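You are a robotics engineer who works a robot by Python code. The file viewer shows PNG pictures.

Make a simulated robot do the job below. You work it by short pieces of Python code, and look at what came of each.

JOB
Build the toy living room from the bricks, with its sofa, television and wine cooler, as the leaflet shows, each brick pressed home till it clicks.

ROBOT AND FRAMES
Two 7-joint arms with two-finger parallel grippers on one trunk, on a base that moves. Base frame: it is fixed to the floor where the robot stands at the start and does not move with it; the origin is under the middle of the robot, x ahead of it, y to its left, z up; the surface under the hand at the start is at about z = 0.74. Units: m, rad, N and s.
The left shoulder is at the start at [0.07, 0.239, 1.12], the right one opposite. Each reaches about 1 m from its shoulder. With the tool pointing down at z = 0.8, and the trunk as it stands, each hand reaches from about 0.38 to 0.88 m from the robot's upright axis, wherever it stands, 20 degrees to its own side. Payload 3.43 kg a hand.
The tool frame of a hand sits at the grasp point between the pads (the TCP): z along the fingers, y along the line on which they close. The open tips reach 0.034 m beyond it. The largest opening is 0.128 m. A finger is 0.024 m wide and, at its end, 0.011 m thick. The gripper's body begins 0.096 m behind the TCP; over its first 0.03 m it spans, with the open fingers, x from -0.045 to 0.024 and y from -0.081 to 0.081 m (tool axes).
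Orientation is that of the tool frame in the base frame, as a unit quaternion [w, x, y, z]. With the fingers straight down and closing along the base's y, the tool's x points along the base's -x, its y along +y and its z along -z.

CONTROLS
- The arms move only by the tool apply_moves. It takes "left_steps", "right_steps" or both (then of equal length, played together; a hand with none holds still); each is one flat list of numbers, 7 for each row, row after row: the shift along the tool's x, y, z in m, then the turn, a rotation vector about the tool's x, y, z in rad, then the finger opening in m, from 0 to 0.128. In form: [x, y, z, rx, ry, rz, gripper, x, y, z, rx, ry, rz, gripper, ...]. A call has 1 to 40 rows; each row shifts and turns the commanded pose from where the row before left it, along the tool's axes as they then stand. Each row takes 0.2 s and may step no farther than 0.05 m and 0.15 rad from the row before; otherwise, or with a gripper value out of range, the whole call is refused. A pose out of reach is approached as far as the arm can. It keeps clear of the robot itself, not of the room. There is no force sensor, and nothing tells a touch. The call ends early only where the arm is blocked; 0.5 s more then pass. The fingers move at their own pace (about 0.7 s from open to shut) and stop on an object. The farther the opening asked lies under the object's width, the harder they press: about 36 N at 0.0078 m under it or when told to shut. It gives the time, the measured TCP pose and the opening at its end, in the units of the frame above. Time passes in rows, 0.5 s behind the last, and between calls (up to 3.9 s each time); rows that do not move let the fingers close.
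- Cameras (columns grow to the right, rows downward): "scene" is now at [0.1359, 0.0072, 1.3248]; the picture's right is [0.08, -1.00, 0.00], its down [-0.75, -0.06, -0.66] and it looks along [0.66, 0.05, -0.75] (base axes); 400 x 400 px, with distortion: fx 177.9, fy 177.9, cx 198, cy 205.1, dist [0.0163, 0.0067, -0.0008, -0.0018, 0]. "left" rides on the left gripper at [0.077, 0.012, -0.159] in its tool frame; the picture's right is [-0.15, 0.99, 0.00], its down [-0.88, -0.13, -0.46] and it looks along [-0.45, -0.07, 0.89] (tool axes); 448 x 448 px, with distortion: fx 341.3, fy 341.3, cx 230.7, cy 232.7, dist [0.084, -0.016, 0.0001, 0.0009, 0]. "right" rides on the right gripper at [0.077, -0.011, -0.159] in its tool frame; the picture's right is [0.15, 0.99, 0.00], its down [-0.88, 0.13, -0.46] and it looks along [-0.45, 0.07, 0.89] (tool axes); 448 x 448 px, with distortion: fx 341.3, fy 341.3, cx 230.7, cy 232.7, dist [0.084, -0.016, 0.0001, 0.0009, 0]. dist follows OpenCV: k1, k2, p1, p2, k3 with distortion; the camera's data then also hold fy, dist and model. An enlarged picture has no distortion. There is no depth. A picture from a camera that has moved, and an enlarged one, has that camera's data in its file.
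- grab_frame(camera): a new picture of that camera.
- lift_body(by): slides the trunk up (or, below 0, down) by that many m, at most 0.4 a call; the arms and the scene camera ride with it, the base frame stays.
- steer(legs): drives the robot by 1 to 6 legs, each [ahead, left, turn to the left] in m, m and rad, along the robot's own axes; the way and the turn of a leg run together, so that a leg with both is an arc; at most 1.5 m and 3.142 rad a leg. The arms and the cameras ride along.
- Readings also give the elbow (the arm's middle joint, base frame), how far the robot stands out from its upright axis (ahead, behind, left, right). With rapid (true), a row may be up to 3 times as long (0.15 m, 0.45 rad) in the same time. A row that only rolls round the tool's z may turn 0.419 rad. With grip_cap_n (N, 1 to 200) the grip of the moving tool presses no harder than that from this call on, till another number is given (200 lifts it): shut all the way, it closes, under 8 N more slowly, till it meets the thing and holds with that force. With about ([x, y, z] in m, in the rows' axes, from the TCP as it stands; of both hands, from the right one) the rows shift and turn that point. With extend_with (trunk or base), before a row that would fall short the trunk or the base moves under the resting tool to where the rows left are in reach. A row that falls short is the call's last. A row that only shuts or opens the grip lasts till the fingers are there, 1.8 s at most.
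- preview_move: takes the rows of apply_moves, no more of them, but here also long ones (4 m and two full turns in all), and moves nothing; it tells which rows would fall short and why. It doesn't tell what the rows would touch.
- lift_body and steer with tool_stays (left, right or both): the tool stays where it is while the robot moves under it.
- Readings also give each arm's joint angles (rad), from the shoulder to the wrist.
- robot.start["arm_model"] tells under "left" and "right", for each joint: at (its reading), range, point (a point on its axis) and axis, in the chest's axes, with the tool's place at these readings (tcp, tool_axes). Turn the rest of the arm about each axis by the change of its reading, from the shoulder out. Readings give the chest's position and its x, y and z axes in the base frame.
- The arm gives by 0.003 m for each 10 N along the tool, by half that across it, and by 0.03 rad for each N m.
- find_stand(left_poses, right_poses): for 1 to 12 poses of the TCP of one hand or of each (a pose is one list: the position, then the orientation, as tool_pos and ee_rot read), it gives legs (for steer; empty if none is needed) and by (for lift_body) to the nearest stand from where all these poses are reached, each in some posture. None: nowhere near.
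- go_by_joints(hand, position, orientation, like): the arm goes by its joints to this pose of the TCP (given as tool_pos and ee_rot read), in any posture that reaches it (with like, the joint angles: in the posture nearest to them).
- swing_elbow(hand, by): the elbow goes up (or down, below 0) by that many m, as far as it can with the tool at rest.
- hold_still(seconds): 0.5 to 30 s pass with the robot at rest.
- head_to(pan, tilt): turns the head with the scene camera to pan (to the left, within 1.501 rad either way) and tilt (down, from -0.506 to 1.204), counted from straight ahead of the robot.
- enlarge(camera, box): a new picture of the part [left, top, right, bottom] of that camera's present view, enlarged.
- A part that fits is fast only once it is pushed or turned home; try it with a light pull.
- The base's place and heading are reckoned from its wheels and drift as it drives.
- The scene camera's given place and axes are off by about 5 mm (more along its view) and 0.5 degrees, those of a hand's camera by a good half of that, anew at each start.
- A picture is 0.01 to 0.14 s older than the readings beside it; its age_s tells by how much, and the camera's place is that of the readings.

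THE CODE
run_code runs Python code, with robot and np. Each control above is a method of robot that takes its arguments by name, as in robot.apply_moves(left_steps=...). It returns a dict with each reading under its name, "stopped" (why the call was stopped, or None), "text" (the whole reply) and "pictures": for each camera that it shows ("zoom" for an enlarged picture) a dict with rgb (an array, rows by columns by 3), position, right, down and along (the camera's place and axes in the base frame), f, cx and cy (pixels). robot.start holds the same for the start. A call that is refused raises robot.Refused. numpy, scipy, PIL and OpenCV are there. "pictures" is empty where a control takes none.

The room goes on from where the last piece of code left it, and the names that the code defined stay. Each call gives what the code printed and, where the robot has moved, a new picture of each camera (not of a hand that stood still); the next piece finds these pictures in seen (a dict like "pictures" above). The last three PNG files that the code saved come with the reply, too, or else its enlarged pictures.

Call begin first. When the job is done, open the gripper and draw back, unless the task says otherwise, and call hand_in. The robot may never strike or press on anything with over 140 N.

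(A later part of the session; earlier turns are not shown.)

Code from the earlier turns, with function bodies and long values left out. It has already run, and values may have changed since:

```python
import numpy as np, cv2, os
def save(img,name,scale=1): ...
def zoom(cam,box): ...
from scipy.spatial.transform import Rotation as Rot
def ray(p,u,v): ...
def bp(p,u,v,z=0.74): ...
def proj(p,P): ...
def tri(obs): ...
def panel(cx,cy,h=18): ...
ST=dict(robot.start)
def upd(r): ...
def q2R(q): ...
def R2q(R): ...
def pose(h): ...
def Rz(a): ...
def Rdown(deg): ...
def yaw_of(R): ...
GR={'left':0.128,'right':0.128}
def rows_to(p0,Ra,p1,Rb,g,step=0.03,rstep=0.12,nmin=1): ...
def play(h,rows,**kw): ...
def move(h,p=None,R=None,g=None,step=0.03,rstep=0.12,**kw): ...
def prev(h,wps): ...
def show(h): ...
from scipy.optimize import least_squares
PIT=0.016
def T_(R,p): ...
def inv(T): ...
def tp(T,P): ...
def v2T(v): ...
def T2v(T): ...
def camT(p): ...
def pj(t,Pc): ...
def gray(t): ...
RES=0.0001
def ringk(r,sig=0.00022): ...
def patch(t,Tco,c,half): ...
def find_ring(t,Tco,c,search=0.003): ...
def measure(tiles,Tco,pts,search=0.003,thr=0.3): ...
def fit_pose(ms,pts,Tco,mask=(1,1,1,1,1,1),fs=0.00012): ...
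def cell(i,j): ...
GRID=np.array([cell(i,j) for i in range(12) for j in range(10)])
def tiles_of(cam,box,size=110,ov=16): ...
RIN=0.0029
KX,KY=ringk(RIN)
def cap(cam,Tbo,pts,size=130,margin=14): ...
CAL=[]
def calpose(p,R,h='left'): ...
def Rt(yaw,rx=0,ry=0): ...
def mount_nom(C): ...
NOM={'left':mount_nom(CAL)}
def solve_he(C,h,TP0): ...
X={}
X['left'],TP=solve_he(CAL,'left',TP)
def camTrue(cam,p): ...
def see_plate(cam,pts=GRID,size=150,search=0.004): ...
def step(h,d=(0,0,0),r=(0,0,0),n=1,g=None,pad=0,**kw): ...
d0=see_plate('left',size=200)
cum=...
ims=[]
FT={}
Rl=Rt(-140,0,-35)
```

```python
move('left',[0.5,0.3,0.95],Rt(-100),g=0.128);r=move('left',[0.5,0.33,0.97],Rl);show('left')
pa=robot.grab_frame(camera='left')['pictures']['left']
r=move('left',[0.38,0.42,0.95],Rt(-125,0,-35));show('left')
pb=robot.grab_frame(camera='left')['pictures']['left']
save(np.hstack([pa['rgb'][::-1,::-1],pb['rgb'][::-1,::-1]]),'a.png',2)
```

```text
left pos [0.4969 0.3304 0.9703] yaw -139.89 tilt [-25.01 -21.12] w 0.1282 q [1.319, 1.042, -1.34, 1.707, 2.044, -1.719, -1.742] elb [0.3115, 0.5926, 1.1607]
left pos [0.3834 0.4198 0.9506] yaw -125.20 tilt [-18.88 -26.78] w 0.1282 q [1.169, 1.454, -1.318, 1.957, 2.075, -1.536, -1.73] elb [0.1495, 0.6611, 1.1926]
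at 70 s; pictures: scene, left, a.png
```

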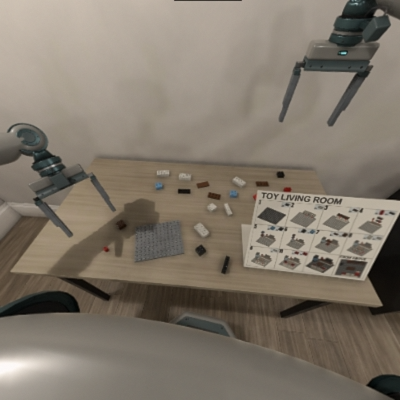

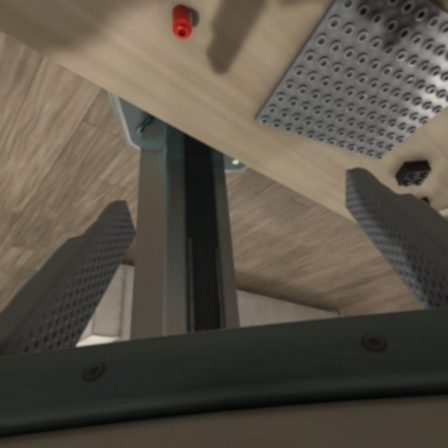

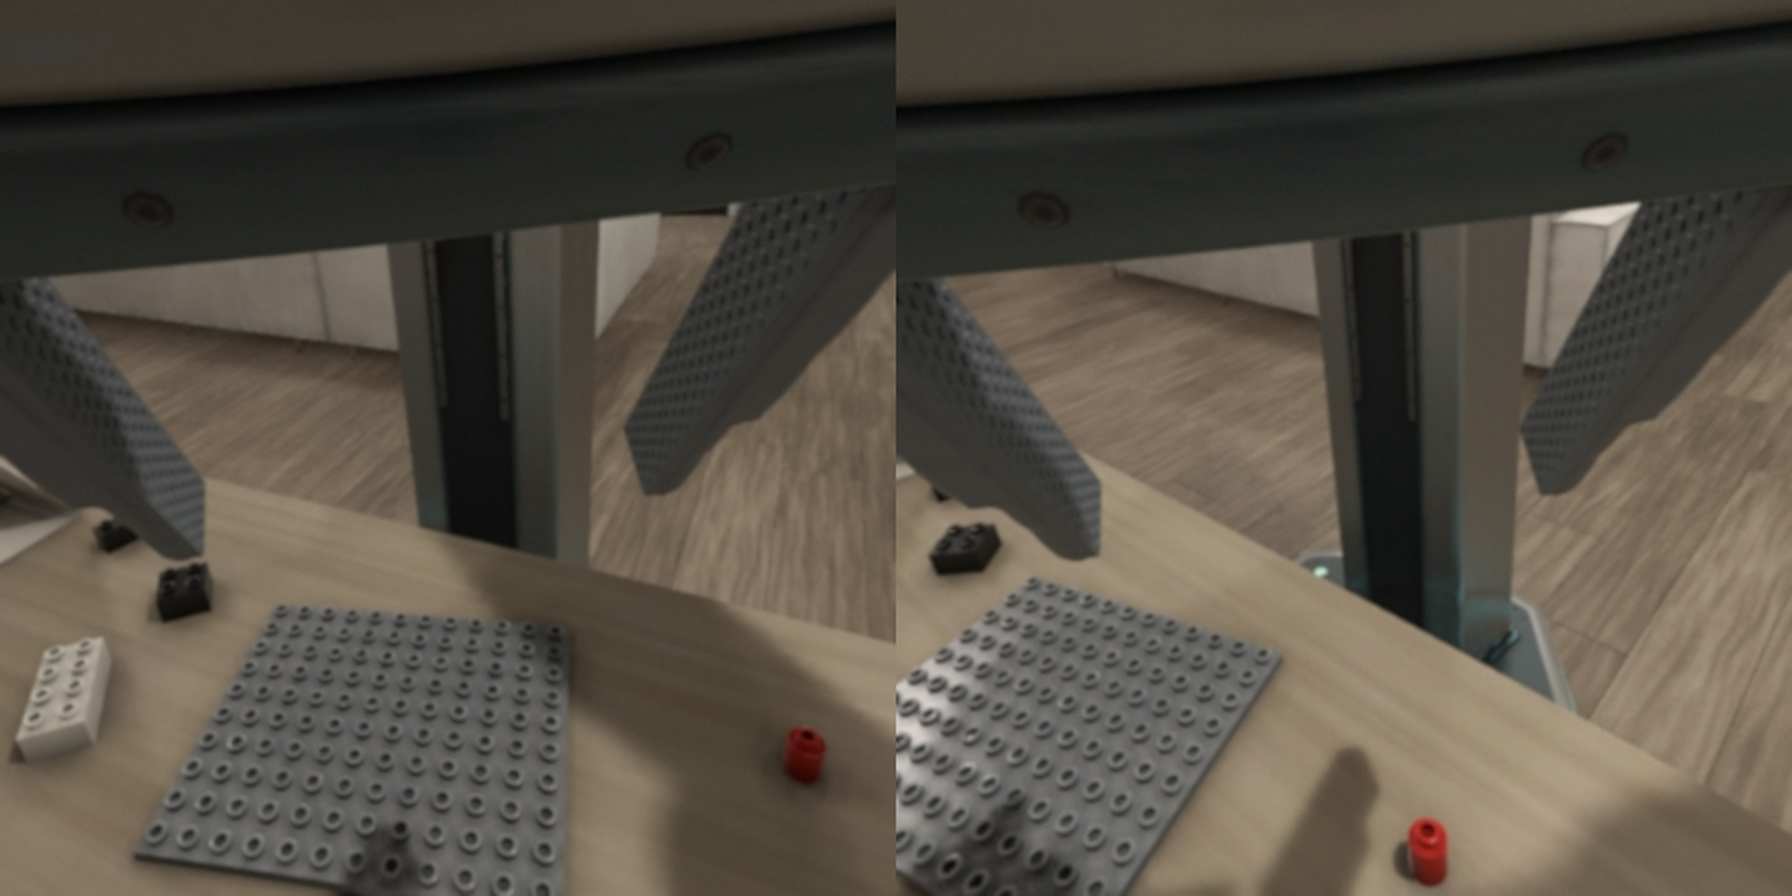

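```python
print('rail',tri([(pa,447-252.5,447-210),(pb,447-258.5,447-210.5)]))
print('table edge',bp(pa,447-150,447-250),bp(pa,447-400,447-308),bp(pb,447-110,447-233))
AM=robot.start['arm_model']
def fk(h,q=None):
    m=AM[h];q=ST[h+'_joint angles'] if q is None else q
    T=np.eye(4);pts=[]
    for k in range(7):
        p=np.array(m['point'][k]);pts.append(tp(T,p))
        R=Rot.from_rotvec(np.array(m['axis'][k])/np.linalg.norm(m['axis'][k])*(q[k]-m['at'][k])).as_matrix()
        T=T@T_(R,p-R@p)
    pts.append(tp(T,np.array(m['tcp'])))
    C=T_(np.array(ST['chest axes']).T,np.array(ST['chest position']))
    return tp(C,np.array(pts))
LB0,LB1,LT0,LT1=map(np.array,([0.392,-0.107,0.742],[0.428,-0.53,0.742],[0.55,-0.093,0.998],[0.587,-0.517,0.998]))
uu,vv=np.meshgrid(np.linspace(0,1,45),np.linspace(0,1,32));uu=uu.ravel()[:,None];vv=vv.ravel()[:,None]
LEAF=(LB0*(1-uu)+LB1*uu)*(1-vv)+(LT0*(1-uu)+LT1*uu)*vv
def segd(P,a,b):
    t=np.clip((P-a)@(b-a)/max(1e-9,(b-a)@(b-a)),0,1);return np.linalg.norm(P-a-t[:,None]*(b-a),axis=1).min()
def hand_caps(p,R):
    T=T_(R,p);f=lambda *v:tp(T,np.array(v,float))
    return dict(wrist=(f(0,0,-0.236),f(0,0,-0.13),0.055),body=(f(-.01,-.085,-.115),f(-.01,.085,-.115),0.04),cam=(f(0.085,0,-0.17),f(0,0,-0.17),0.03),f1=(f(0,.075,-.1),f(0,.07,.03),0.015),f2=(f(0,-.075,-.1),f(0,-.07,.03),0.015))
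def caps(h):
    P=fk(h);c=hand_caps(*pose(h));c.update(upper=(P[1],P[3],0.07),fore=(P[3],P[5],0.06));return c
def clear(h,c=None):
    c=c or caps(h);return {k:round(segd(LEAF,a,b)-r,3) for k,(a,b,r) in c.items()}
def cmin(h,c=None):
    d=clear(h,c);k=min(d,key=d.get);return k,d[k]
print(fk('left')[-1],pose('left')[0],fk('right')[-1],pose('right')[0],fk('right')[3],ST['right_elbow'])
move('left',[0.42,0.55,1.0],Rt(-40));show('left')
print(prev('right',[([0.58,0.1,1.15],Rt(20)),([0.5,0.2,0.95],Rt(50)),([0.46,0.24,0.86],Rt(60))]))
move('right',[0.58,0.1,1.15],Rt(20));show('right');print(clear('right'))
move('right',[0.5,0.2,1.0],Rt(50));show('right');print(clear('right'))
```

```text
rail (array([-0.0585,  0.0474,  0.6469]), [array([0.1, 0.7]), array([ 0. , -0.7])])
table edge [0.2962 0.0434 0.74  ] [0.2506 0.4117 0.74  ] [0.2926 0.0175 0.74  ]
[0.3793 0.4194 0.9536] [0.3834 0.4198 0.9506] [ 0.7116 -0.2023  1.1826] [ 0.7154 -0.2019  1.1771] [ 0.4514 -0.4     1.3303] [0.4522, -0.4006, 1.3291]
left pos [0.4183 0.5487 0.9999] yaw -39.88 tilt [-0.04 -0.11] w 0.1282 q [1.223, 1.583, -1.155, 2.042, 1.606, -1.628, -0.236] elb [0.0965, 0.6671, 1.2186]
every row is in reach
right pos [0.582  0.1001 1.1508] yaw 19.70 tilt [ 0.06 -0.34] w 0.1279 q [1.836, 0.035, -1.473, 1.386, -1.33, 1.721, -2.107] elb [0.4821, -0.2214, 1.33]
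{'wrist': np.float64(0.289), 'body': np.float64(0.261), 'cam': np.float64(0.336), 'f1': np.float64(0.271), 'f2': np.float64(0.17), 'upper': np.float64(0.272), 'fore': np.float64(0.283)}
right pos [0.4967 0.1986 1.0005] yaw 50.21 tilt [0.36 0.04] w 0.1279 q [1.641, -0.15, -1.587, 1.506, -1.51, 1.545, -2.365] elb [0.4869, -0.1435, 1.2433]
{'wrist': np.float64(0.27), 'body': np.float64(0.232), 'cam': np.float64(0.274), 'f1': np.float64(0.333), 'f2': np.float64(0.231), 'upper': np.float64(0.186), 'fore': np.float64(0.194)}
at 78 s; pictures: scene, right, left
```

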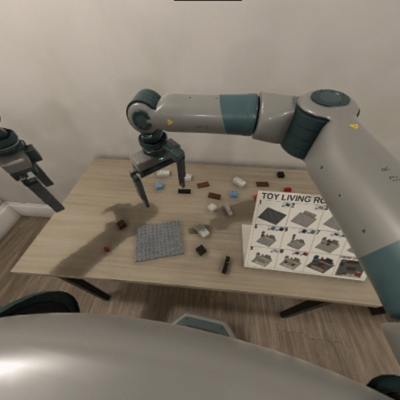

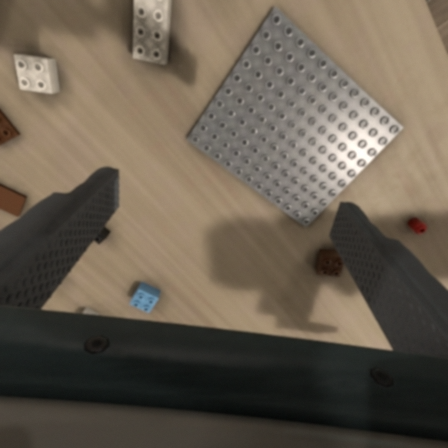

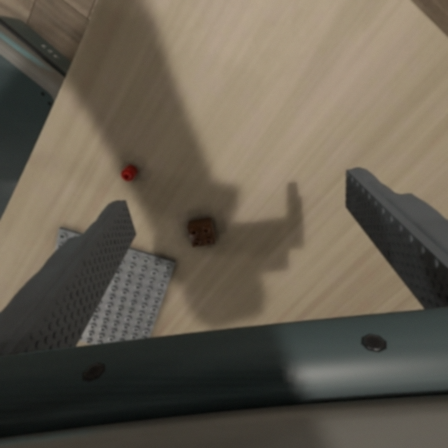

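```python
Rn=np.array([[0.15,0.99,0],[-0.88,0.13,-0.46],[-0.45,0.07,0.89]]).T;U,_,Vt=np.linalg.svd(Rn)
NOM['right']=T_(U@Vt,[0.077,-0.011,-0.159]);X['right']=NOM['right'].copy()
CALL=CAL;CAL=[]
def calpose(p,R,h):
    move(h,p,R);upd(robot.hold_still(seconds=0.5))
    d=see_plate(h,search=0.007,size=170);CAL.append(d)
    v=T2v(inv(TP)@d['Tc']@d['Tcp'])
    print('err',((pose(h)[0]-p)*1e3).round(1),'n',len(d['ms']),'res %.3f'%(np.median(d['res'])*1e3),'plate',(v[:3]*1e3).round(2),np.degrees(v[3:]).round(2),cmin(h),ST[h+'_joint angles'][5:])
W=[([0.45,0.25,0.88],Rt(50)),([0.44,0.25,0.85],Rt(111)),([0.43,0.24,0.86],Rt(160)),([0.43,0.24,0.86],Rt(160,0,-12)),([0.43,0.23,0.86],Rt(200)),([0.44,0.25,0.86],Rt(111,12,0)),([0.44,0.25,0.86],Rt(111,-12,0)),([0.44,0.25,0.86],Rt(80,0,14)),([0.46,0.24,0.85],Rt(40))]
print(prev('right',W))
for p,R in W: calpose(p,R,'right')
NOM['right']=mount_nom(CAL);X['right'],TPr=solve_he(CAL,'right',TP);print(X['right'],TPr);CALR=CAL
```

```text
right hand would fall short: row 3, 4, 5, 6, 7, 8, 9, 10 (row 3: joint 7 at its end (1 is at the shoulder); short by 0.01 m and 0.332 rad; another posture of the arm reaches the last pose; with extend_with the robot looks for a place from which the rows are in reach)
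err [ 0.6  3.3 -0.5] n 96 res 0.023 plate [0.44 0.49 4.27] [-0.03 -0.05 -0.39] ('upper', np.float64(0.122)) [1.419, -2.288]
err [3.1 0.8 8.1] n 84 res 0.020 plate [1.38 0.69 4.84] [-0.04 -0.09 -0.45] ('upper', np.float64(0.138)) [1.3, -3.002]
err [13.5  8.9  0. ] n 82 res 0.023 plate [-0.12  0.43  3.75] [-0.05 -0.07 -0.37] ('upper', np.float64(0.137)) [1.307, -2.998]
err [13.6  8.8  0.1] n 82 res 0.021 plate [-0.14  0.5   3.65] [-0.03 -0.06 -0.39] ('upper', np.float64(0.137)) [1.307, -2.998]
err [13.6 18.8  0.1] n 82 res 0.023 plate [-0.14  0.5   3.65] [-0.03 -0.07 -0.39] ('upper', np.float64(0.137)) [1.307, -2.998]
err [ 4.1 -1.3 -0.9] n 83 res 0.020 plate [0.75 0.1  3.71] [-0.13 -0.05 -0.5 ] ('upper', np.float64(0.137)) [1.299, -2.997]
err [ 4.3 -1.5 -1. ] n 83 res 0.026 plate [0.76 0.09 3.69] [-0.09 -0.07 -0.5 ] ('upper', np.float64(0.137)) [1.297, -2.998]
err [-0.1  0.6 -0.9] n 93 res 0.024 plate [0.66 0.75 3.79] [ 0.06 -0.24 -0.33] ('upper', np.float64(0.096)) [1.782, -2.922]
err [ 0.6 -1.5  0.6] n 91 res 0.025 plate [ 2.43 -0.29  4.72] [-0.14 -0.03 -0.36] ('upper', np.float64(0.059)) [1.627, -2.182]
nom sd [0.0011 0.0009 0.001  0.0012 0.0017 0.0007]
mount err mm/deg [ 0.3928 -1.6678  1.6711] [-0.0487  0.4088 -0.7941]
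sd [0.5946 1.1678 2.1952 0.9976 2.3013 4.36   0.5043 0.5113 2.4315 0.9834 0.9929 4.8318]
rms mm [0.5475 0.399  0.4464] deg [0.0315 0.0362 0.0528]
[[ 0.1611 -0.878  -0.4508  0.0776]
 [ 0.9869  0.1435  0.0732 -0.0107]
 [ 0.0004 -0.4567  0.8896 -0.1569]
 [ 0.      0.      0.      1.    ]] [[ 0.3839  0.9234  0.001   0.4375]
 [-0.9234  0.3839  0.0012  0.2402]
 [ 0.0007 -0.0013  1.      0.7509]
 [ 0.      0.      0.      1.    ]]
at 92 s; pictures: scene, right, 349_zoom.png, 350_zoom.png, 351_zoom.png
```

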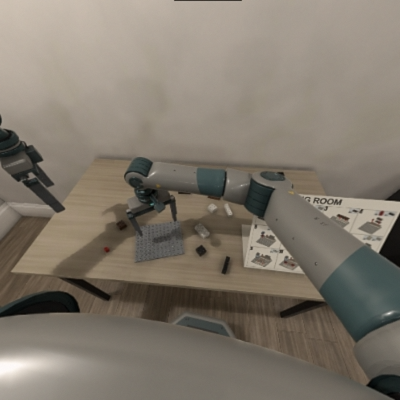

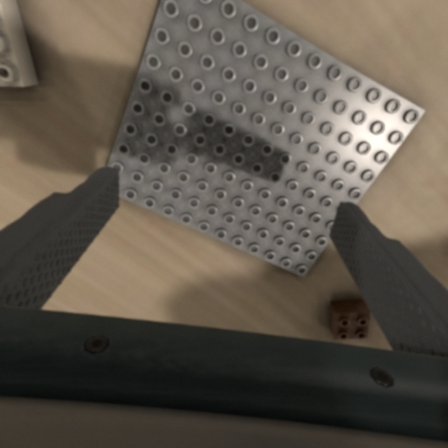

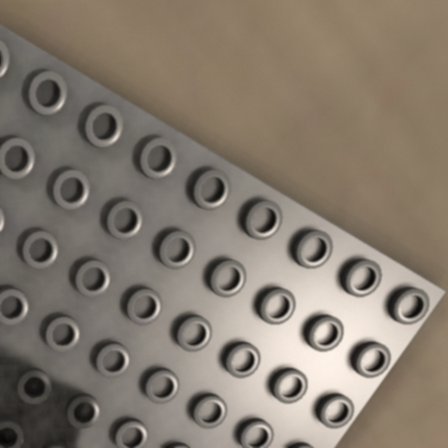

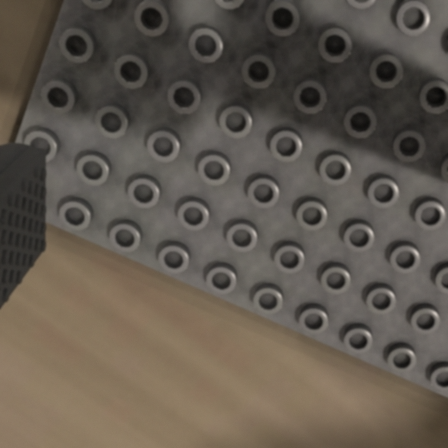

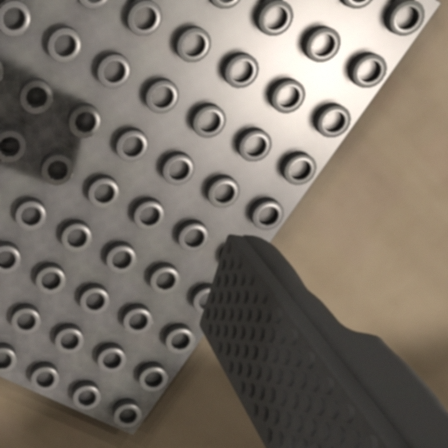

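```python
move('right',[0.5,0.2,1.0],Rt(20));show('right');print(cmin('right'))
def f(v):
    Tp=TP@v2T(v[12:18]);o=[]
    for h,C,w in(('left',CALL,v[:6]),('right',[CALR[k] for k in(0,1,2,5,7,8)],v[6:12])):
        Xh=NOM[h]@v2T(w);o.append(np.r_[w[:3]/0.003,w[3:]/0.006])
        for d in C:
            tv=Tp@inv(d['Tcp'])@inv(Xh)
            e=T2v(inv(d['Tc']@inv(NOM[h]))@tv);o.append(np.r_[e[:3]/0.0006,e[3:]/0.001])
            e=T2v(inv(T_(d['tool'][1],d['tool'][0]))@tv);o.append(np.r_[e[:3]/0.0011,e[3:]/0.0015])
    e=T2v(Tp);o.append(np.r_[Tp[:2,2]/0.0005,0,0,0,0])
    return np.ravel(o)
s=least_squares(f,np.zeros(18),x_scale=0.001);print(s.x*1e3);print(np.sqrt(np.diag(np.linalg.inv(s.jac.T@s.jac)))*1e3, s.fun.std())
X['left']=NOM['left']@v2T(s.x[:6]);X['right']=NOM['right']@v2T(s.x[6:12]);TP=TP@v2T(s.x[12:]);print(X['left'],X['right'],TP,sep='\n')
ims=[]
for h in('left','right'):
  for g in (0.09,0.016):
    step(h,g=g,pad=3);w=ST[h+'_gripper_width']
    z=zoom(h,[130,100,330,300]) if g>0.05 else zoom(h,[190,150,280,240]);im=cv2.resize(z['rgb'],None,fx=1.5,fy=1.5,interpolation=cv2.INTER_CUBIC)
    for sy in(-1,1):
        for sx in(-1,1):
            uv=(pj(z,tp(inv(X[h]),np.array([sx*0.012,sy*w/2,0.034])))+.5)*1.5-.5;cv2.circle(im,tuple(int(round(x)) for x in uv),2,(255,0,0),-1)
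    ims.append(im)
save(np.vstack([np.hstack(ims[:2]),np.hstack(ims[2:])]),'a.png')
```

```text
right pos [0.4994 0.2014 0.9993] yaw 20.04 tilt [-0.04  0.23] w 0.1279 q [1.496, -0.162, -1.424, 1.489, -1.66, 1.716, -1.85] elb [0.484, -0.1398, 1.1892]
('upper', np.float64(0.134))
[-3.8825 -1.5997  1.1118 -3.2441  3.2119 -7.669   0.3876 -1.7768  2.8259 -1.8513  3.2643 -7.4225  0.387  -0.2411  0.8563  0.1882 -0.0677  1.065 ]
[0.2299 0.4942 0.8941 0.2987 0.7783 1.4277 0.3077 0.4869 0.9343 0.4191 0.7645 1.4886 0.1979 0.2013 0.9983 0.2625 0.2667 1.5951] 0.8113122434191061
[[-0.1379 -0.88   -0.4545  0.0791]
 [ 0.9905 -0.1223 -0.0636  0.0085]
 [ 0.0003 -0.4589  0.8885 -0.1577]
 [ 0.      0.      0.      1.    ]]
[[ 0.1537 -0.8785 -0.4523  0.0772]
 [ 0.9881  0.1371  0.0695 -0.0107]
 [ 0.0009 -0.4576  0.8891 -0.1558]
 [ 0.      0.      0.      1.    ]]
[[ 0.3771  0.9262  0.0001  0.4383]
 [-0.9262  0.3771  0.0003  0.2408]
 [ 0.0002 -0.0002  1.      0.7499]
 [ 0.      0.      0.      1.    ]]
at 99 s; pictures: scene, right, left, a.png
```

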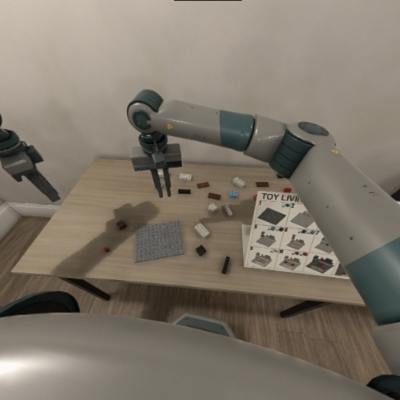

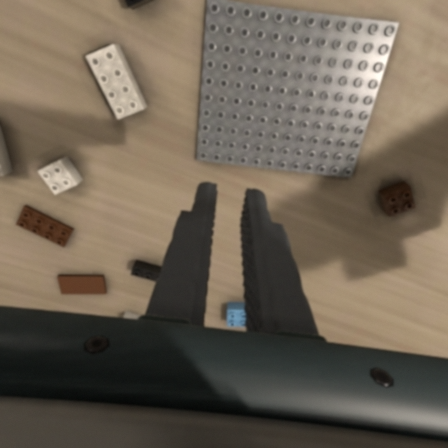

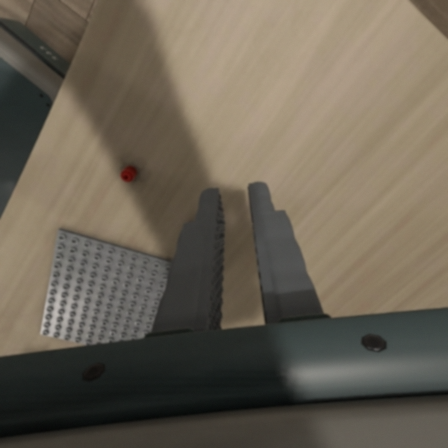

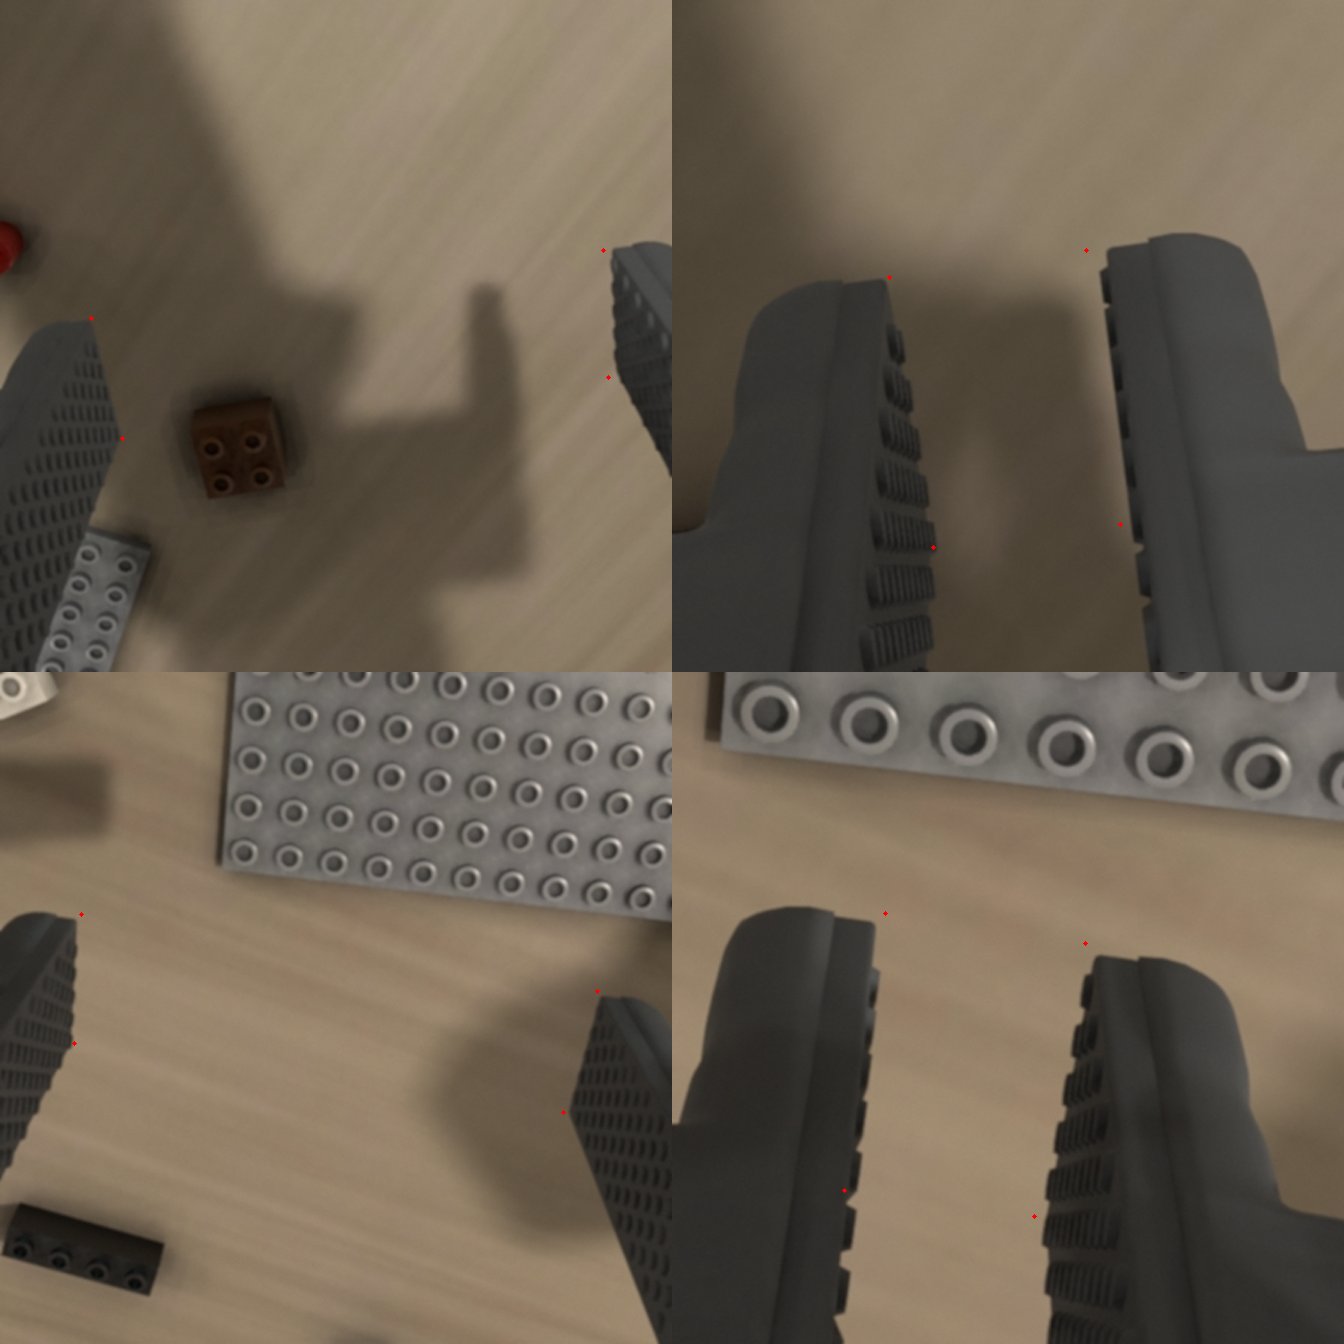

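```python
SH=0.0034;BH=0.0192;PH=0.0064;ZT=0.7401
def studs(nx,ny,h): return np.array([[(a-(nx-1)/2)*PIT,(b-(ny-1)/2)*PIT,h+SH] for a in range(nx) for b in range(ny)])
B={}
def mk(n,nx,ny,h,x,y,kind='brick'):
    s=studs(nx,ny,h)
    if kind=='slope': s=s[s[:,1]<0]
    if kind=='tile': s=s[:0]
    B[n]=dict(nx=nx,ny=ny,h=h,kind=kind,st=s,T=T_(np.eye(3),[x,y,ZT]),known=False)
for a in [('w24a',4,2,BH,.832,.356),('w24b',4,2,BH,.835,.229),('w24c',4,2,BH,.842,-.065),('w24d',4,2,BH,.519,.076),('blue_a',2,2,BH,.735,.351),('blue_b',2,2,BH,.751,-.046),('k14a',4,1,BH,.719,.21),('k14b',4,1,BH,.388,-.04),('k22a',2,2,BH,.427,.065),('k22b',2,2,BH,.944,-.291),('br22',2,2,BH,.4735,.428),('round',1,1,BH,.3565,.428,'round'),('tile',4,2,PH,.793,.123,'tile'),('pl_a',4,2,PH,.724,.046),('pl_b',4,2,PH,.858,-.194),('w14a',4,1,BH,.644,-.029),('w14b',4,1,BH,.70,-.456),('w22',2,2,BH,.643,.045),('red12',2,1,BH,.832,-.316),('slope',2,2,BH,.752,-.167,'slope')]: mk(*a)
def scoremap(t,Tco,c,half):
    g,n=patch(t,Tco,c,half)
    g=cv2.GaussianBlur(np.log(np.maximum(g,0)+12),(0,0),1.5)
    gx=cv2.Sobel(g,cv2.CV_32F,1,0)/8;gy=cv2.Sobel(g,cv2.CV_32F,0,1)/8
    m=np.hypot(gx,gy);s=np.percentile(m,85)+1e-4;w=1/(m+s)
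    return cv2.filter2D(gx*w,-1,KX)+cv2.filter2D(gy*w,-1,KY),n
def boxpts(b,m=0):
    return np.array([[sx*(b['nx']*PIT/2+m),sy*(b['ny']*PIT/2+m),z] for z in(0,b['h']) for sx,sy in((-1,-1),(1,-1),(1,1),(-1,1))])
def draw(t,Tcb,b,im=None,sc=2,col=(0,255,0)):
    if im is None: im=cv2.resize(t['rgb'],None,fx=sc,fy=sc,interpolation=cv2.INTER_CUBIC)
    f=lambda P:(((pj(t,tp(Tcb,P))+.5)*sc-.5)*16).round().astype(np.int32)
    q=f(boxpts(b,-0.0001))
    for i,j in[(0,1),(1,2),(2,3),(3,0),(4,5),(5,6),(6,7),(7,4),(0,4),(1,5),(2,6),(3,7)]: cv2.line(im,tuple(map(int,q[i])),tuple(map(int,q[j])),col,1,cv2.LINE_AA,4)
    an=np.linspace(0,2*np.pi,25)
    for s in b['st']: cv2.polylines(im,[f(s+np.stack([np.cos(an),np.sin(an),0*an],1)*RIN)],True,col,1,cv2.LINE_AA,4)
    return im
def zoom_on(cam,p,P,margin=6,minsize=60):
    uv=proj(p,P);c=(uv.min(0)+uv.max(0))/2;W=p['rgb'].shape[0];s=min(W,max(minsize,(uv.max(0)-uv.min(0)).max()+2*margin))
    x,y=np.clip(c-s/2,0,W-s);return zoom(cam,[x,y,x+s,y+s])
def grab(cam): return robot.grab_frame(camera=cam)['pictures'][cam]
def locate(cam,n,rng=0.014,p=None,store=True):
    b=B[n];p=p or grab(cam);Tc=camTrue(cam,p);T0=b['T'];rad=np.hypot(b['nx'],b['ny'])*PIT/2
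    an=np.linspace(0,2*np.pi,12);ring=np.stack([np.cos(an),np.sin(an),0*an],1)*(rad+rng*.7)+T0[:3,3]
    t=zoom_on(cam,p,np.vstack([ring,ring+[0,0,b['h']]]),2,35 if cam=='scene' else 60)
    Tco=inv(Tc)@T0;sc,m=scoremap(t,Tco,[0,0,b['h']+SH],rad+rng+0.002)
    sc=cv2.dilate(sc,np.ones((5,5)))*.5+sc*.5;k=int(rng/RES);best=(-9,)
    for a in (np.arange(-12,12.1,1.5) if b['known'] else np.arange(-180,180,1.5) if b['kind']=='slope' else np.arange(-90,90,1.5)):
        q=np.round((b['st']@Rz(np.radians(a)).T)[:,:2]/RES).astype(int)
        s=sum(sc[m+y-k:m+y+k+1:2,m+x-k:m+x+k+1:2] for x,y in q)/len(q)
        iy,ix=np.unravel_index(s.argmax(),s.shape)
        if s[iy,ix]>best[0]: best=(s[iy,ix],a,(2*ix-k)*RES,(2*iy-k)*RES)
    T=Tco@T_(Rz(np.radians(best[1])),[best[2],best[3],0])
    ms=measure([t],T,b['st'],0.001,0.2)
    if len(ms)>=1: T,res=fit_pose(ms,b['st'],T,(1,1,0,0,0,len(ms)>1))
    else: res=np.array([9.])
    Tb=Tc@T
    if store: b['T']=Tb;b['known']=b['kind']!='slope' or b['known']
    b['last']=(t,T,ms,Tc)
    print(n,'xy',Tb[:2,3],'ang %.1f'%ang(Tb),'score %.2f'%best[0],'n',len(ms),'res %.2f'%(res.max()*1e3))
    return draw(t,T,b)
def ang(T): return np.degrees(np.arctan2(T[1,0],T[0,0]))
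move('right',[0.5,0.12,0.95],Rt(20),g=0.128);upd(robot.hold_still(seconds=0.5))
im=locate('right','w24d');save(im,'a.png');o1=B['w24d']['last']
t,T,ms,Tc=o1;T4,res=fit_pose(ms,B['w24d']['st'],T,(1,1,1,0,0,1));print((Tc@T4)[:3,3],res*1e3)
d=see_plate('right',size=170);print(camTrue('right',grab('right'))@d['Tcp'],len(d['ms']))
```

```text
w24d xy [0.5123 0.0731] ang 49.2 score 0.86 n 8 res 0.05
[0.5123 0.0731 0.74  ] [0.0093 0.0099 0.0064 0.0113 0.0243 0.0484 0.0168 0.0194]
[[ 0.3785  0.9256  0.0023  0.437 ]
 [-0.9256  0.3785  0.0006  0.2411]
 [-0.0003 -0.0023  1.      0.7496]
 [ 0.      0.      0.      1.    ]] 71
at 101 s; pictures: scene, right, a.png
```

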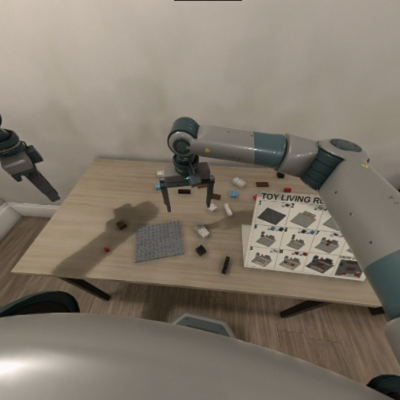

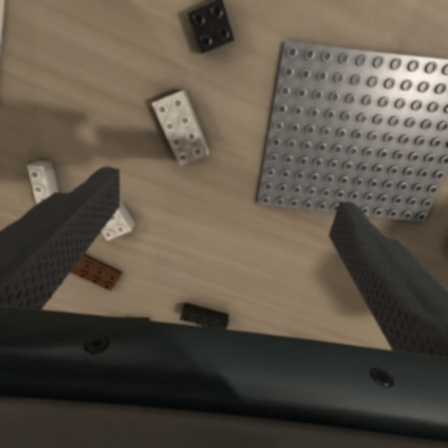

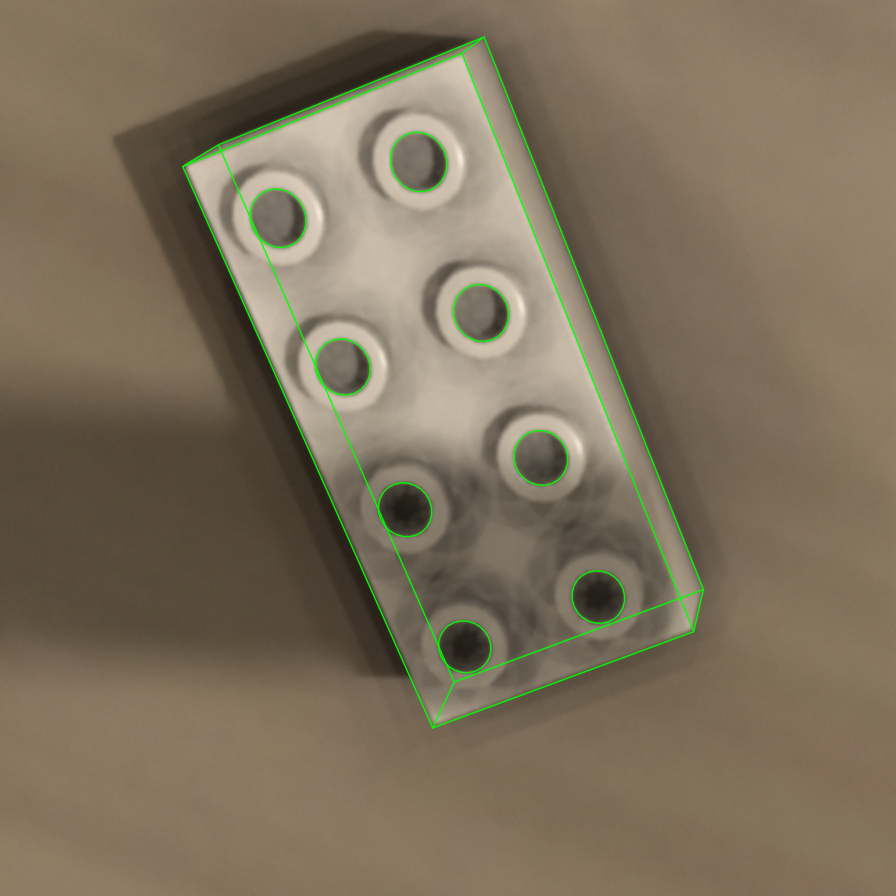

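```python
def mosaic(ims,name='a.png',cols=3,sz=420):
    ims=[cv2.resize(i,(sz,sz),interpolation=cv2.INTER_AREA if i.shape[0]>sz else cv2.INTER_CUBIC) for i in ims]
    while len(ims)%cols: ims.append(np.zeros_like(ims[0]))
    save(np.vstack([np.hstack(ims[k:k+cols]) for k in range(0,len(ims),cols)]),name)
move('right',[0.55,0.05,1.12],Rt(10));r=upd(robot.swing_elbow(hand='right',by=0.1));show('right')
move('right',[0.70,-0.17,1.10],Rt(0));upd(robot.hold_still(seconds=0.5));show('right');print(cmin('right'))
p=grab('right')
ims=[locate('right',n,p=p) for n in['w24c','blue_b','k22b','pl_a','pl_b','w14a','w14b','red12','slope']]
mosaic(ims)
```

```text
right pos [0.5478 0.0469 1.1209] yaw 9.98 tilt [0.23 0.02] w 0.1274 q [2.023, 0.171, -1.778, 1.656, -1.138, 1.417, -1.909] elb [0.4585, -0.2814, 1.3978]
right pos [ 0.7021 -0.169   1.1   ] yaw -0.00 tilt [ 0.11 -0.11] w 0.1274 q [1.927, 0.45, -1.868, 1.34, -1.234, 1.513, -2.309] elb [0.4455, -0.3983, 1.3459]
('f2', np.float64(0.142))
w24c xy [ 0.8422 -0.0676] ang 54.8 score 0.87 n 8 res 0.03
blue_b xy [ 0.7506 -0.0448] ang 2.9 score 0.89 n 4 res 0.01
k22b xy [ 0.9471 -0.2884] ang -79.0 score 0.84 n 4 res 0.02
pl_a xy [0.7242 0.048 ] ang 85.8 score 0.87 n 8 res 0.02
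pl_b xy [ 0.8603 -0.1903] ang -78.5 score 0.88 n 8 res 0.02
w14a xy [ 0.6451 -0.0275] ang 26.3 score 0.89 n 4 res 0.01
w14b xy [ 0.7031 -0.453 ] ang 55.3 score 0.67 n 3 res 0.03
red12 xy [ 0.8257 -0.3064] ang 3.5 score 0.56 n 2 res 0.03
slope xy [ 0.7607 -0.1788] ang -154.0 score 0.90 n 2 res 0.01
at 108 s; pictures: scene, right, a.png
```

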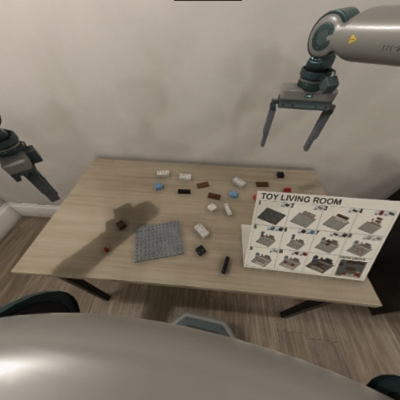

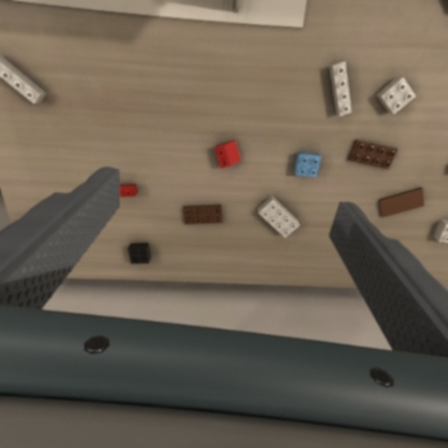

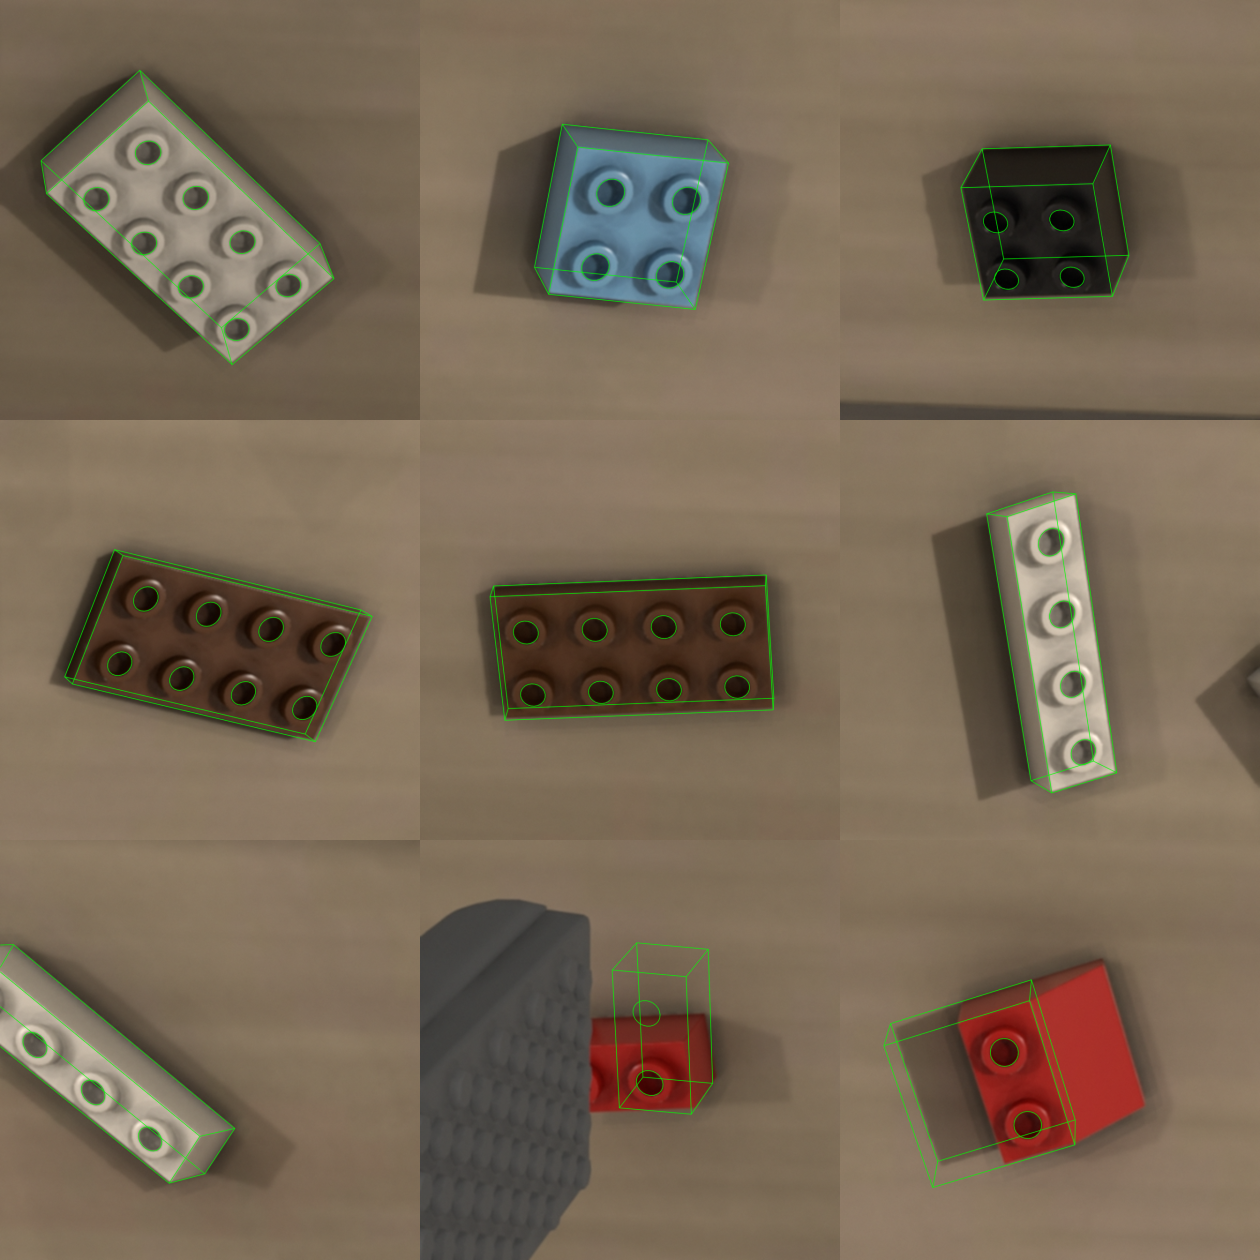

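```python
b=B['slope'];b['T']=b['T']@T_(Rz(np.pi),[0,-PIT,0]);b['known']=True
B['red12']['T']=T_(Rz(np.radians(-80)),[0.835,-0.313,ZT])
print(robot.find_stand(right_poses=[[0.947,-0.288,0.785]+R2q(Rt(11))])['text'])
r=upd(robot.steer(legs=[[0.18,0,0]]));print(r['text'])
```

```text
legs: [[0.3, 0.0, 0.0]]
by: 0.0
t: 110.3
left_tool_pos: [0.6032, 0.5472, 0.9996]
left_ee_rot: [-0.003, 0.344, 0.939, 0.002]
left_gripper_width: 0.0157
left_joint angles: [1.215, 1.581, -1.154, 2.047, 1.597, -1.627, -0.232]
left_elbow: [0.2834, 0.6702, 1.2223]
right_tool_pos: [0.8844, -0.1715, 1.0996]
right_ee_rot: [0.0, 0.003, 1.0, -0.001]
right_gripper_width: 0.1274
right_joint angles: [1.927, 0.45, -1.868, 1.339, -1.234, 1.515, -2.309]
right_elbow: [0.6279, -0.3988, 1.3487]
trunk travel left (down, up): [-0.696, 0.244]
robot x, y, heading: [0.1851, -0.001, -0.004]
stands out: [0.758, 0.299, 0.74, 0.48]
chest position: [0.1893, 0.0017, 1.2162]
chest axes: [[1.0, -0.0059, -0.0045], [0.0059, 1.0, -0.0015], [0.0045, 0.0015, 1.0]]
head pan, tilt: [0.199, 0.899]
at 110 s; pictures: scene, right, left
```

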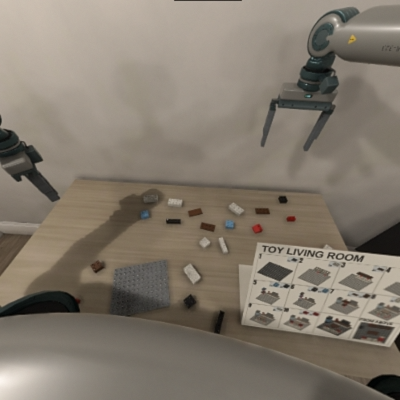

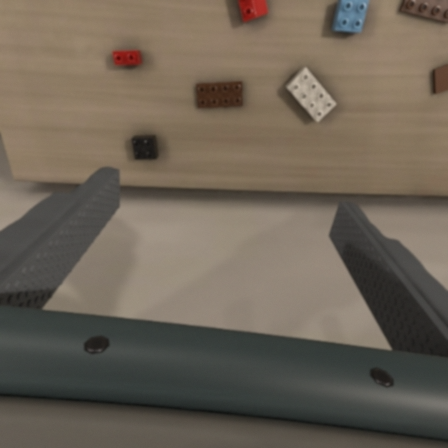

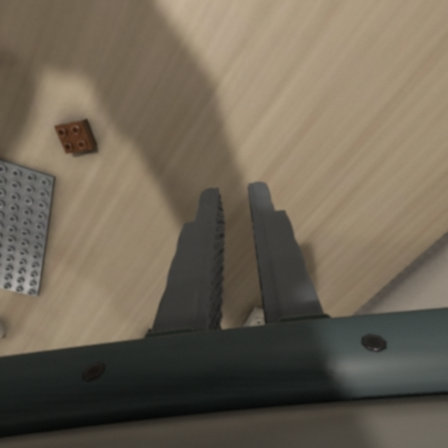

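```python
p=grab('right')
ims=[locate('right',n,p=p) for n in['w24c','k22b','pl_b','red12']];mosaic(ims,cols=2)
print('back edge',bp(p,145,185),bp(p,300,192))
class Stop(Exception): pass
def go(h,p=None,R=None,g=None,step_=0.03,rstep=0.12,check=True,pad=0):
    p0,Ra=pose(h)
    if g is not None: GR[h]=g
    p=p0 if p is None else np.array(p,float); R=Ra if R is None else R
    rows=rows_to(p0,Ra,p,R,GR[h],step_,rstep)+[[0]*6+[GR[h]]]*pad
    if check:
        t=robot.preview_move(**{h+'_steps':[float(x) for row in rows[:40] for x in row]})['text']
        if 'every row is in reach' not in t: raise Stop(t)
        k,d=cmin(h,hand_caps(p,R))
        if d<0.01: raise Stop('hand near leaflet %s %f'%(k,d))
    r=play(h,rows)
    if r.get('stopped'): raise Stop(r['stopped'])
    k,d=cmin(h)
    if d<0.04: print('  near leaflet',k,d)
    if d<0.01: raise Stop('arm near leaflet')
    return r
def goyaw(h,p,yaw,g=None,**kw):
    p0,R=pose(h);y0=YAW[h];n=int(np.ceil(abs(yaw-y0)/150)) or 1
    for k in range(1,n+1): go(h,p0+(np.array(p)-p0)*k/n,Rt(y0+(yaw-y0)*k/n),g,**kw);YAW[h]=y0+(yaw-y0)*k/n
YAW={'left':-40,'right':0}
TIP=0.034
def grasp_T(n,yaw,tipz,off=(0,0)):
    # tool pose in the brick's frame; yaw snapped to the brick's sides
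    a=ang(B[n]['T']);k=np.round((yaw-a)/90);return T_(Rt(90*k),[off[0],off[1],tipz+TIP]),a+90*k,(B[n]['ny'] if k%2==0 else B[n]['nx'])*PIT
def hover(h,n,yaw,tipz=0.05,gap=0.022,off=(0,0)):
    G,yaw,w=grasp_T(n,yaw,tipz,off);T=B[n]['T']@G
    goyaw(h,T[:3,3],yaw,g=w+gap,pad=1)
goyaw('right',[0.94,-0.288,0.95],11,g=0.054);show('right');print(cmin('right'))
hover('right','k22b',11);show('right');print(cmin('right'))
save(locate('right','k22b'),'b.png')
```

```text
w24c xy [ 0.8394 -0.0691] ang 54.7 score 0.89 n 8 res 0.04
k22b xy [ 0.944  -0.2898] ang -79.0 score 0.82 n 4 res 0.02
pl_b xy [ 0.8576 -0.1915] ang -78.6 score 0.88 n 8 res 0.03
red12 xy [ 0.8325 -0.3149] ang -78.5 score 0.91 n 2 res 0.00
back edge [ 1.0053 -0.2928  0.74  ] [ 0.9816 -0.0469  0.74  ]
right pos [ 0.9406 -0.2899  0.9498] yaw 10.78 tilt [0.22 0.14] w 0.0536 q [1.681, 0.534, -1.901, 1.114, -1.361, 1.361, -2.796] elb [0.6316, -0.4328, 1.2506]
('upper', np.float64(0.177))
right pos [ 0.9431 -0.2895  0.8238] yaw 11.14 tilt [0. 0.] w 0.0536 q [1.485, 0.473, -1.902, 0.974, -1.421, 1.218, -2.855] elb [0.6418, -0.409, 1.1747]
('upper', np.float64(0.113))
k22b xy [ 0.9556 -0.2893] ang -79.4 score 0.27 n 4 res 0.85
at 114 s; pictures: scene, right, a.png, b.png
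```

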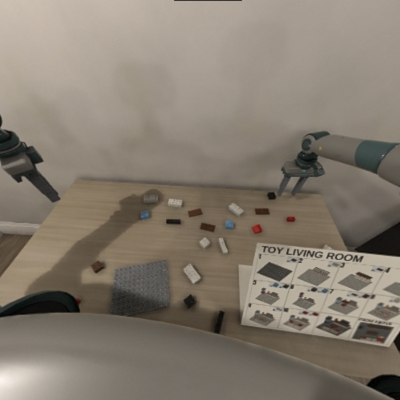

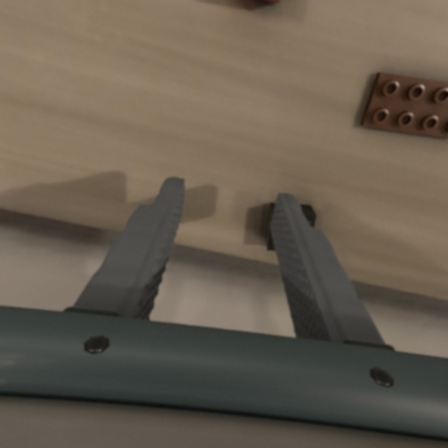

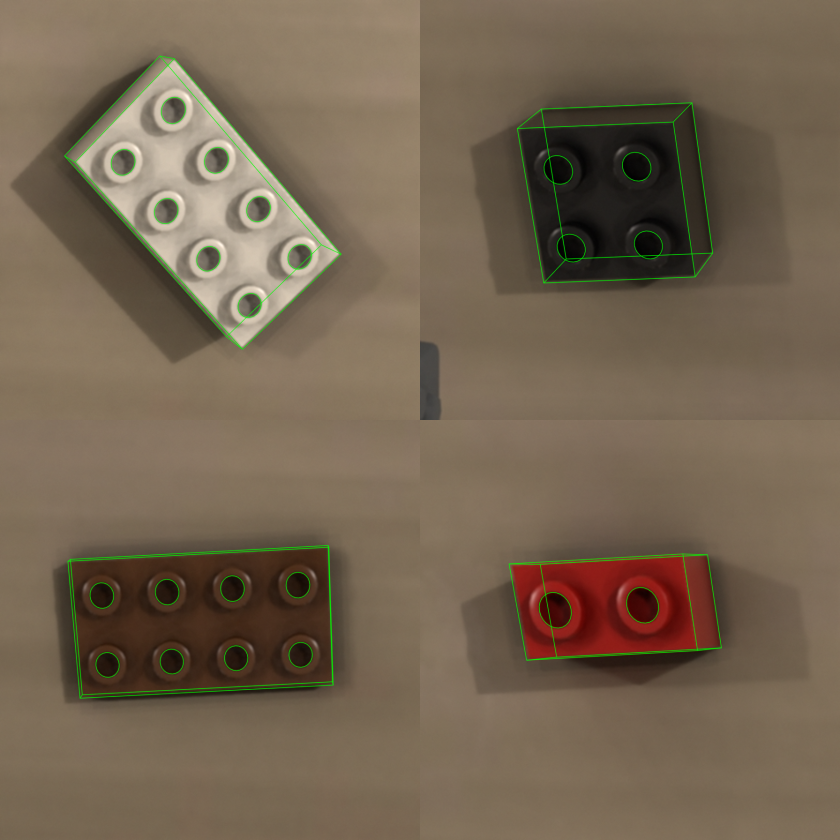

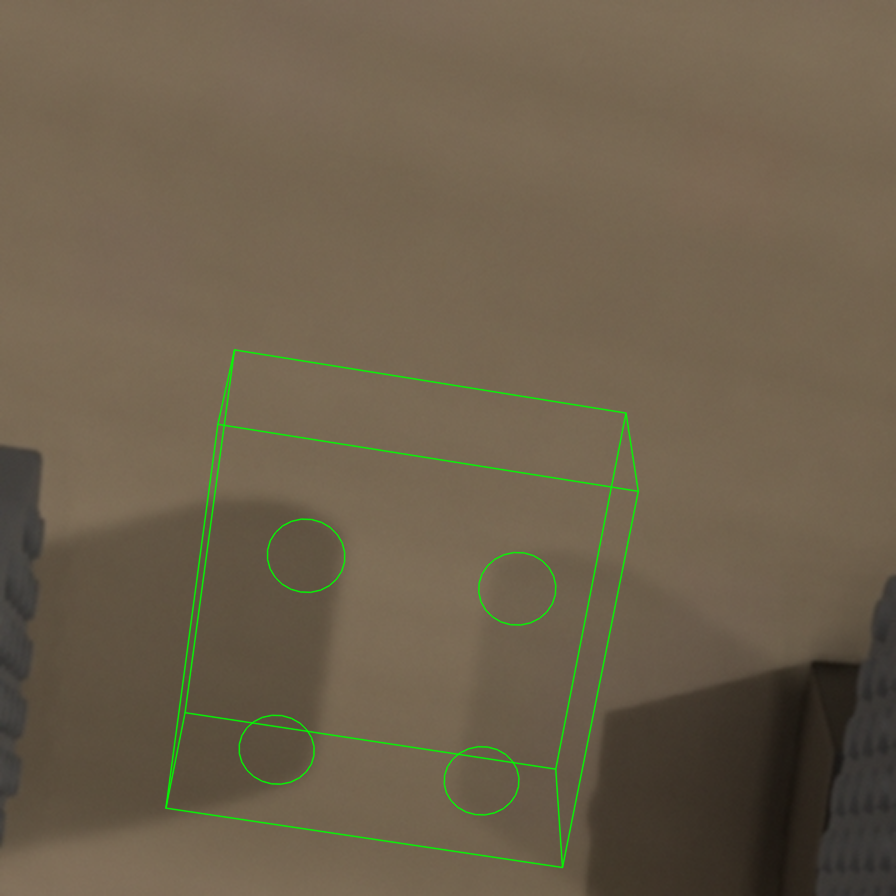

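```python
save(zoom('scene',[250,160,330,240])['rgb'],'a.png',2)
go('right',pose('right')[0]+[0,0,0.04],g=0.128,pad=2);show('right')
p=grab('right');save(p['rgb'],'b.png',2)
```

```text
right pos [ 0.9421 -0.2895  0.8642] yaw 11.14 tilt [-0.1  -0.13] w 0.1277 q [1.571, 0.494, -1.943, 1.035, -1.375, 1.251, -2.833] elb [0.6415, -0.4163, 1.2017]
at 115 s; pictures: scene, right, a.png, b.png
```

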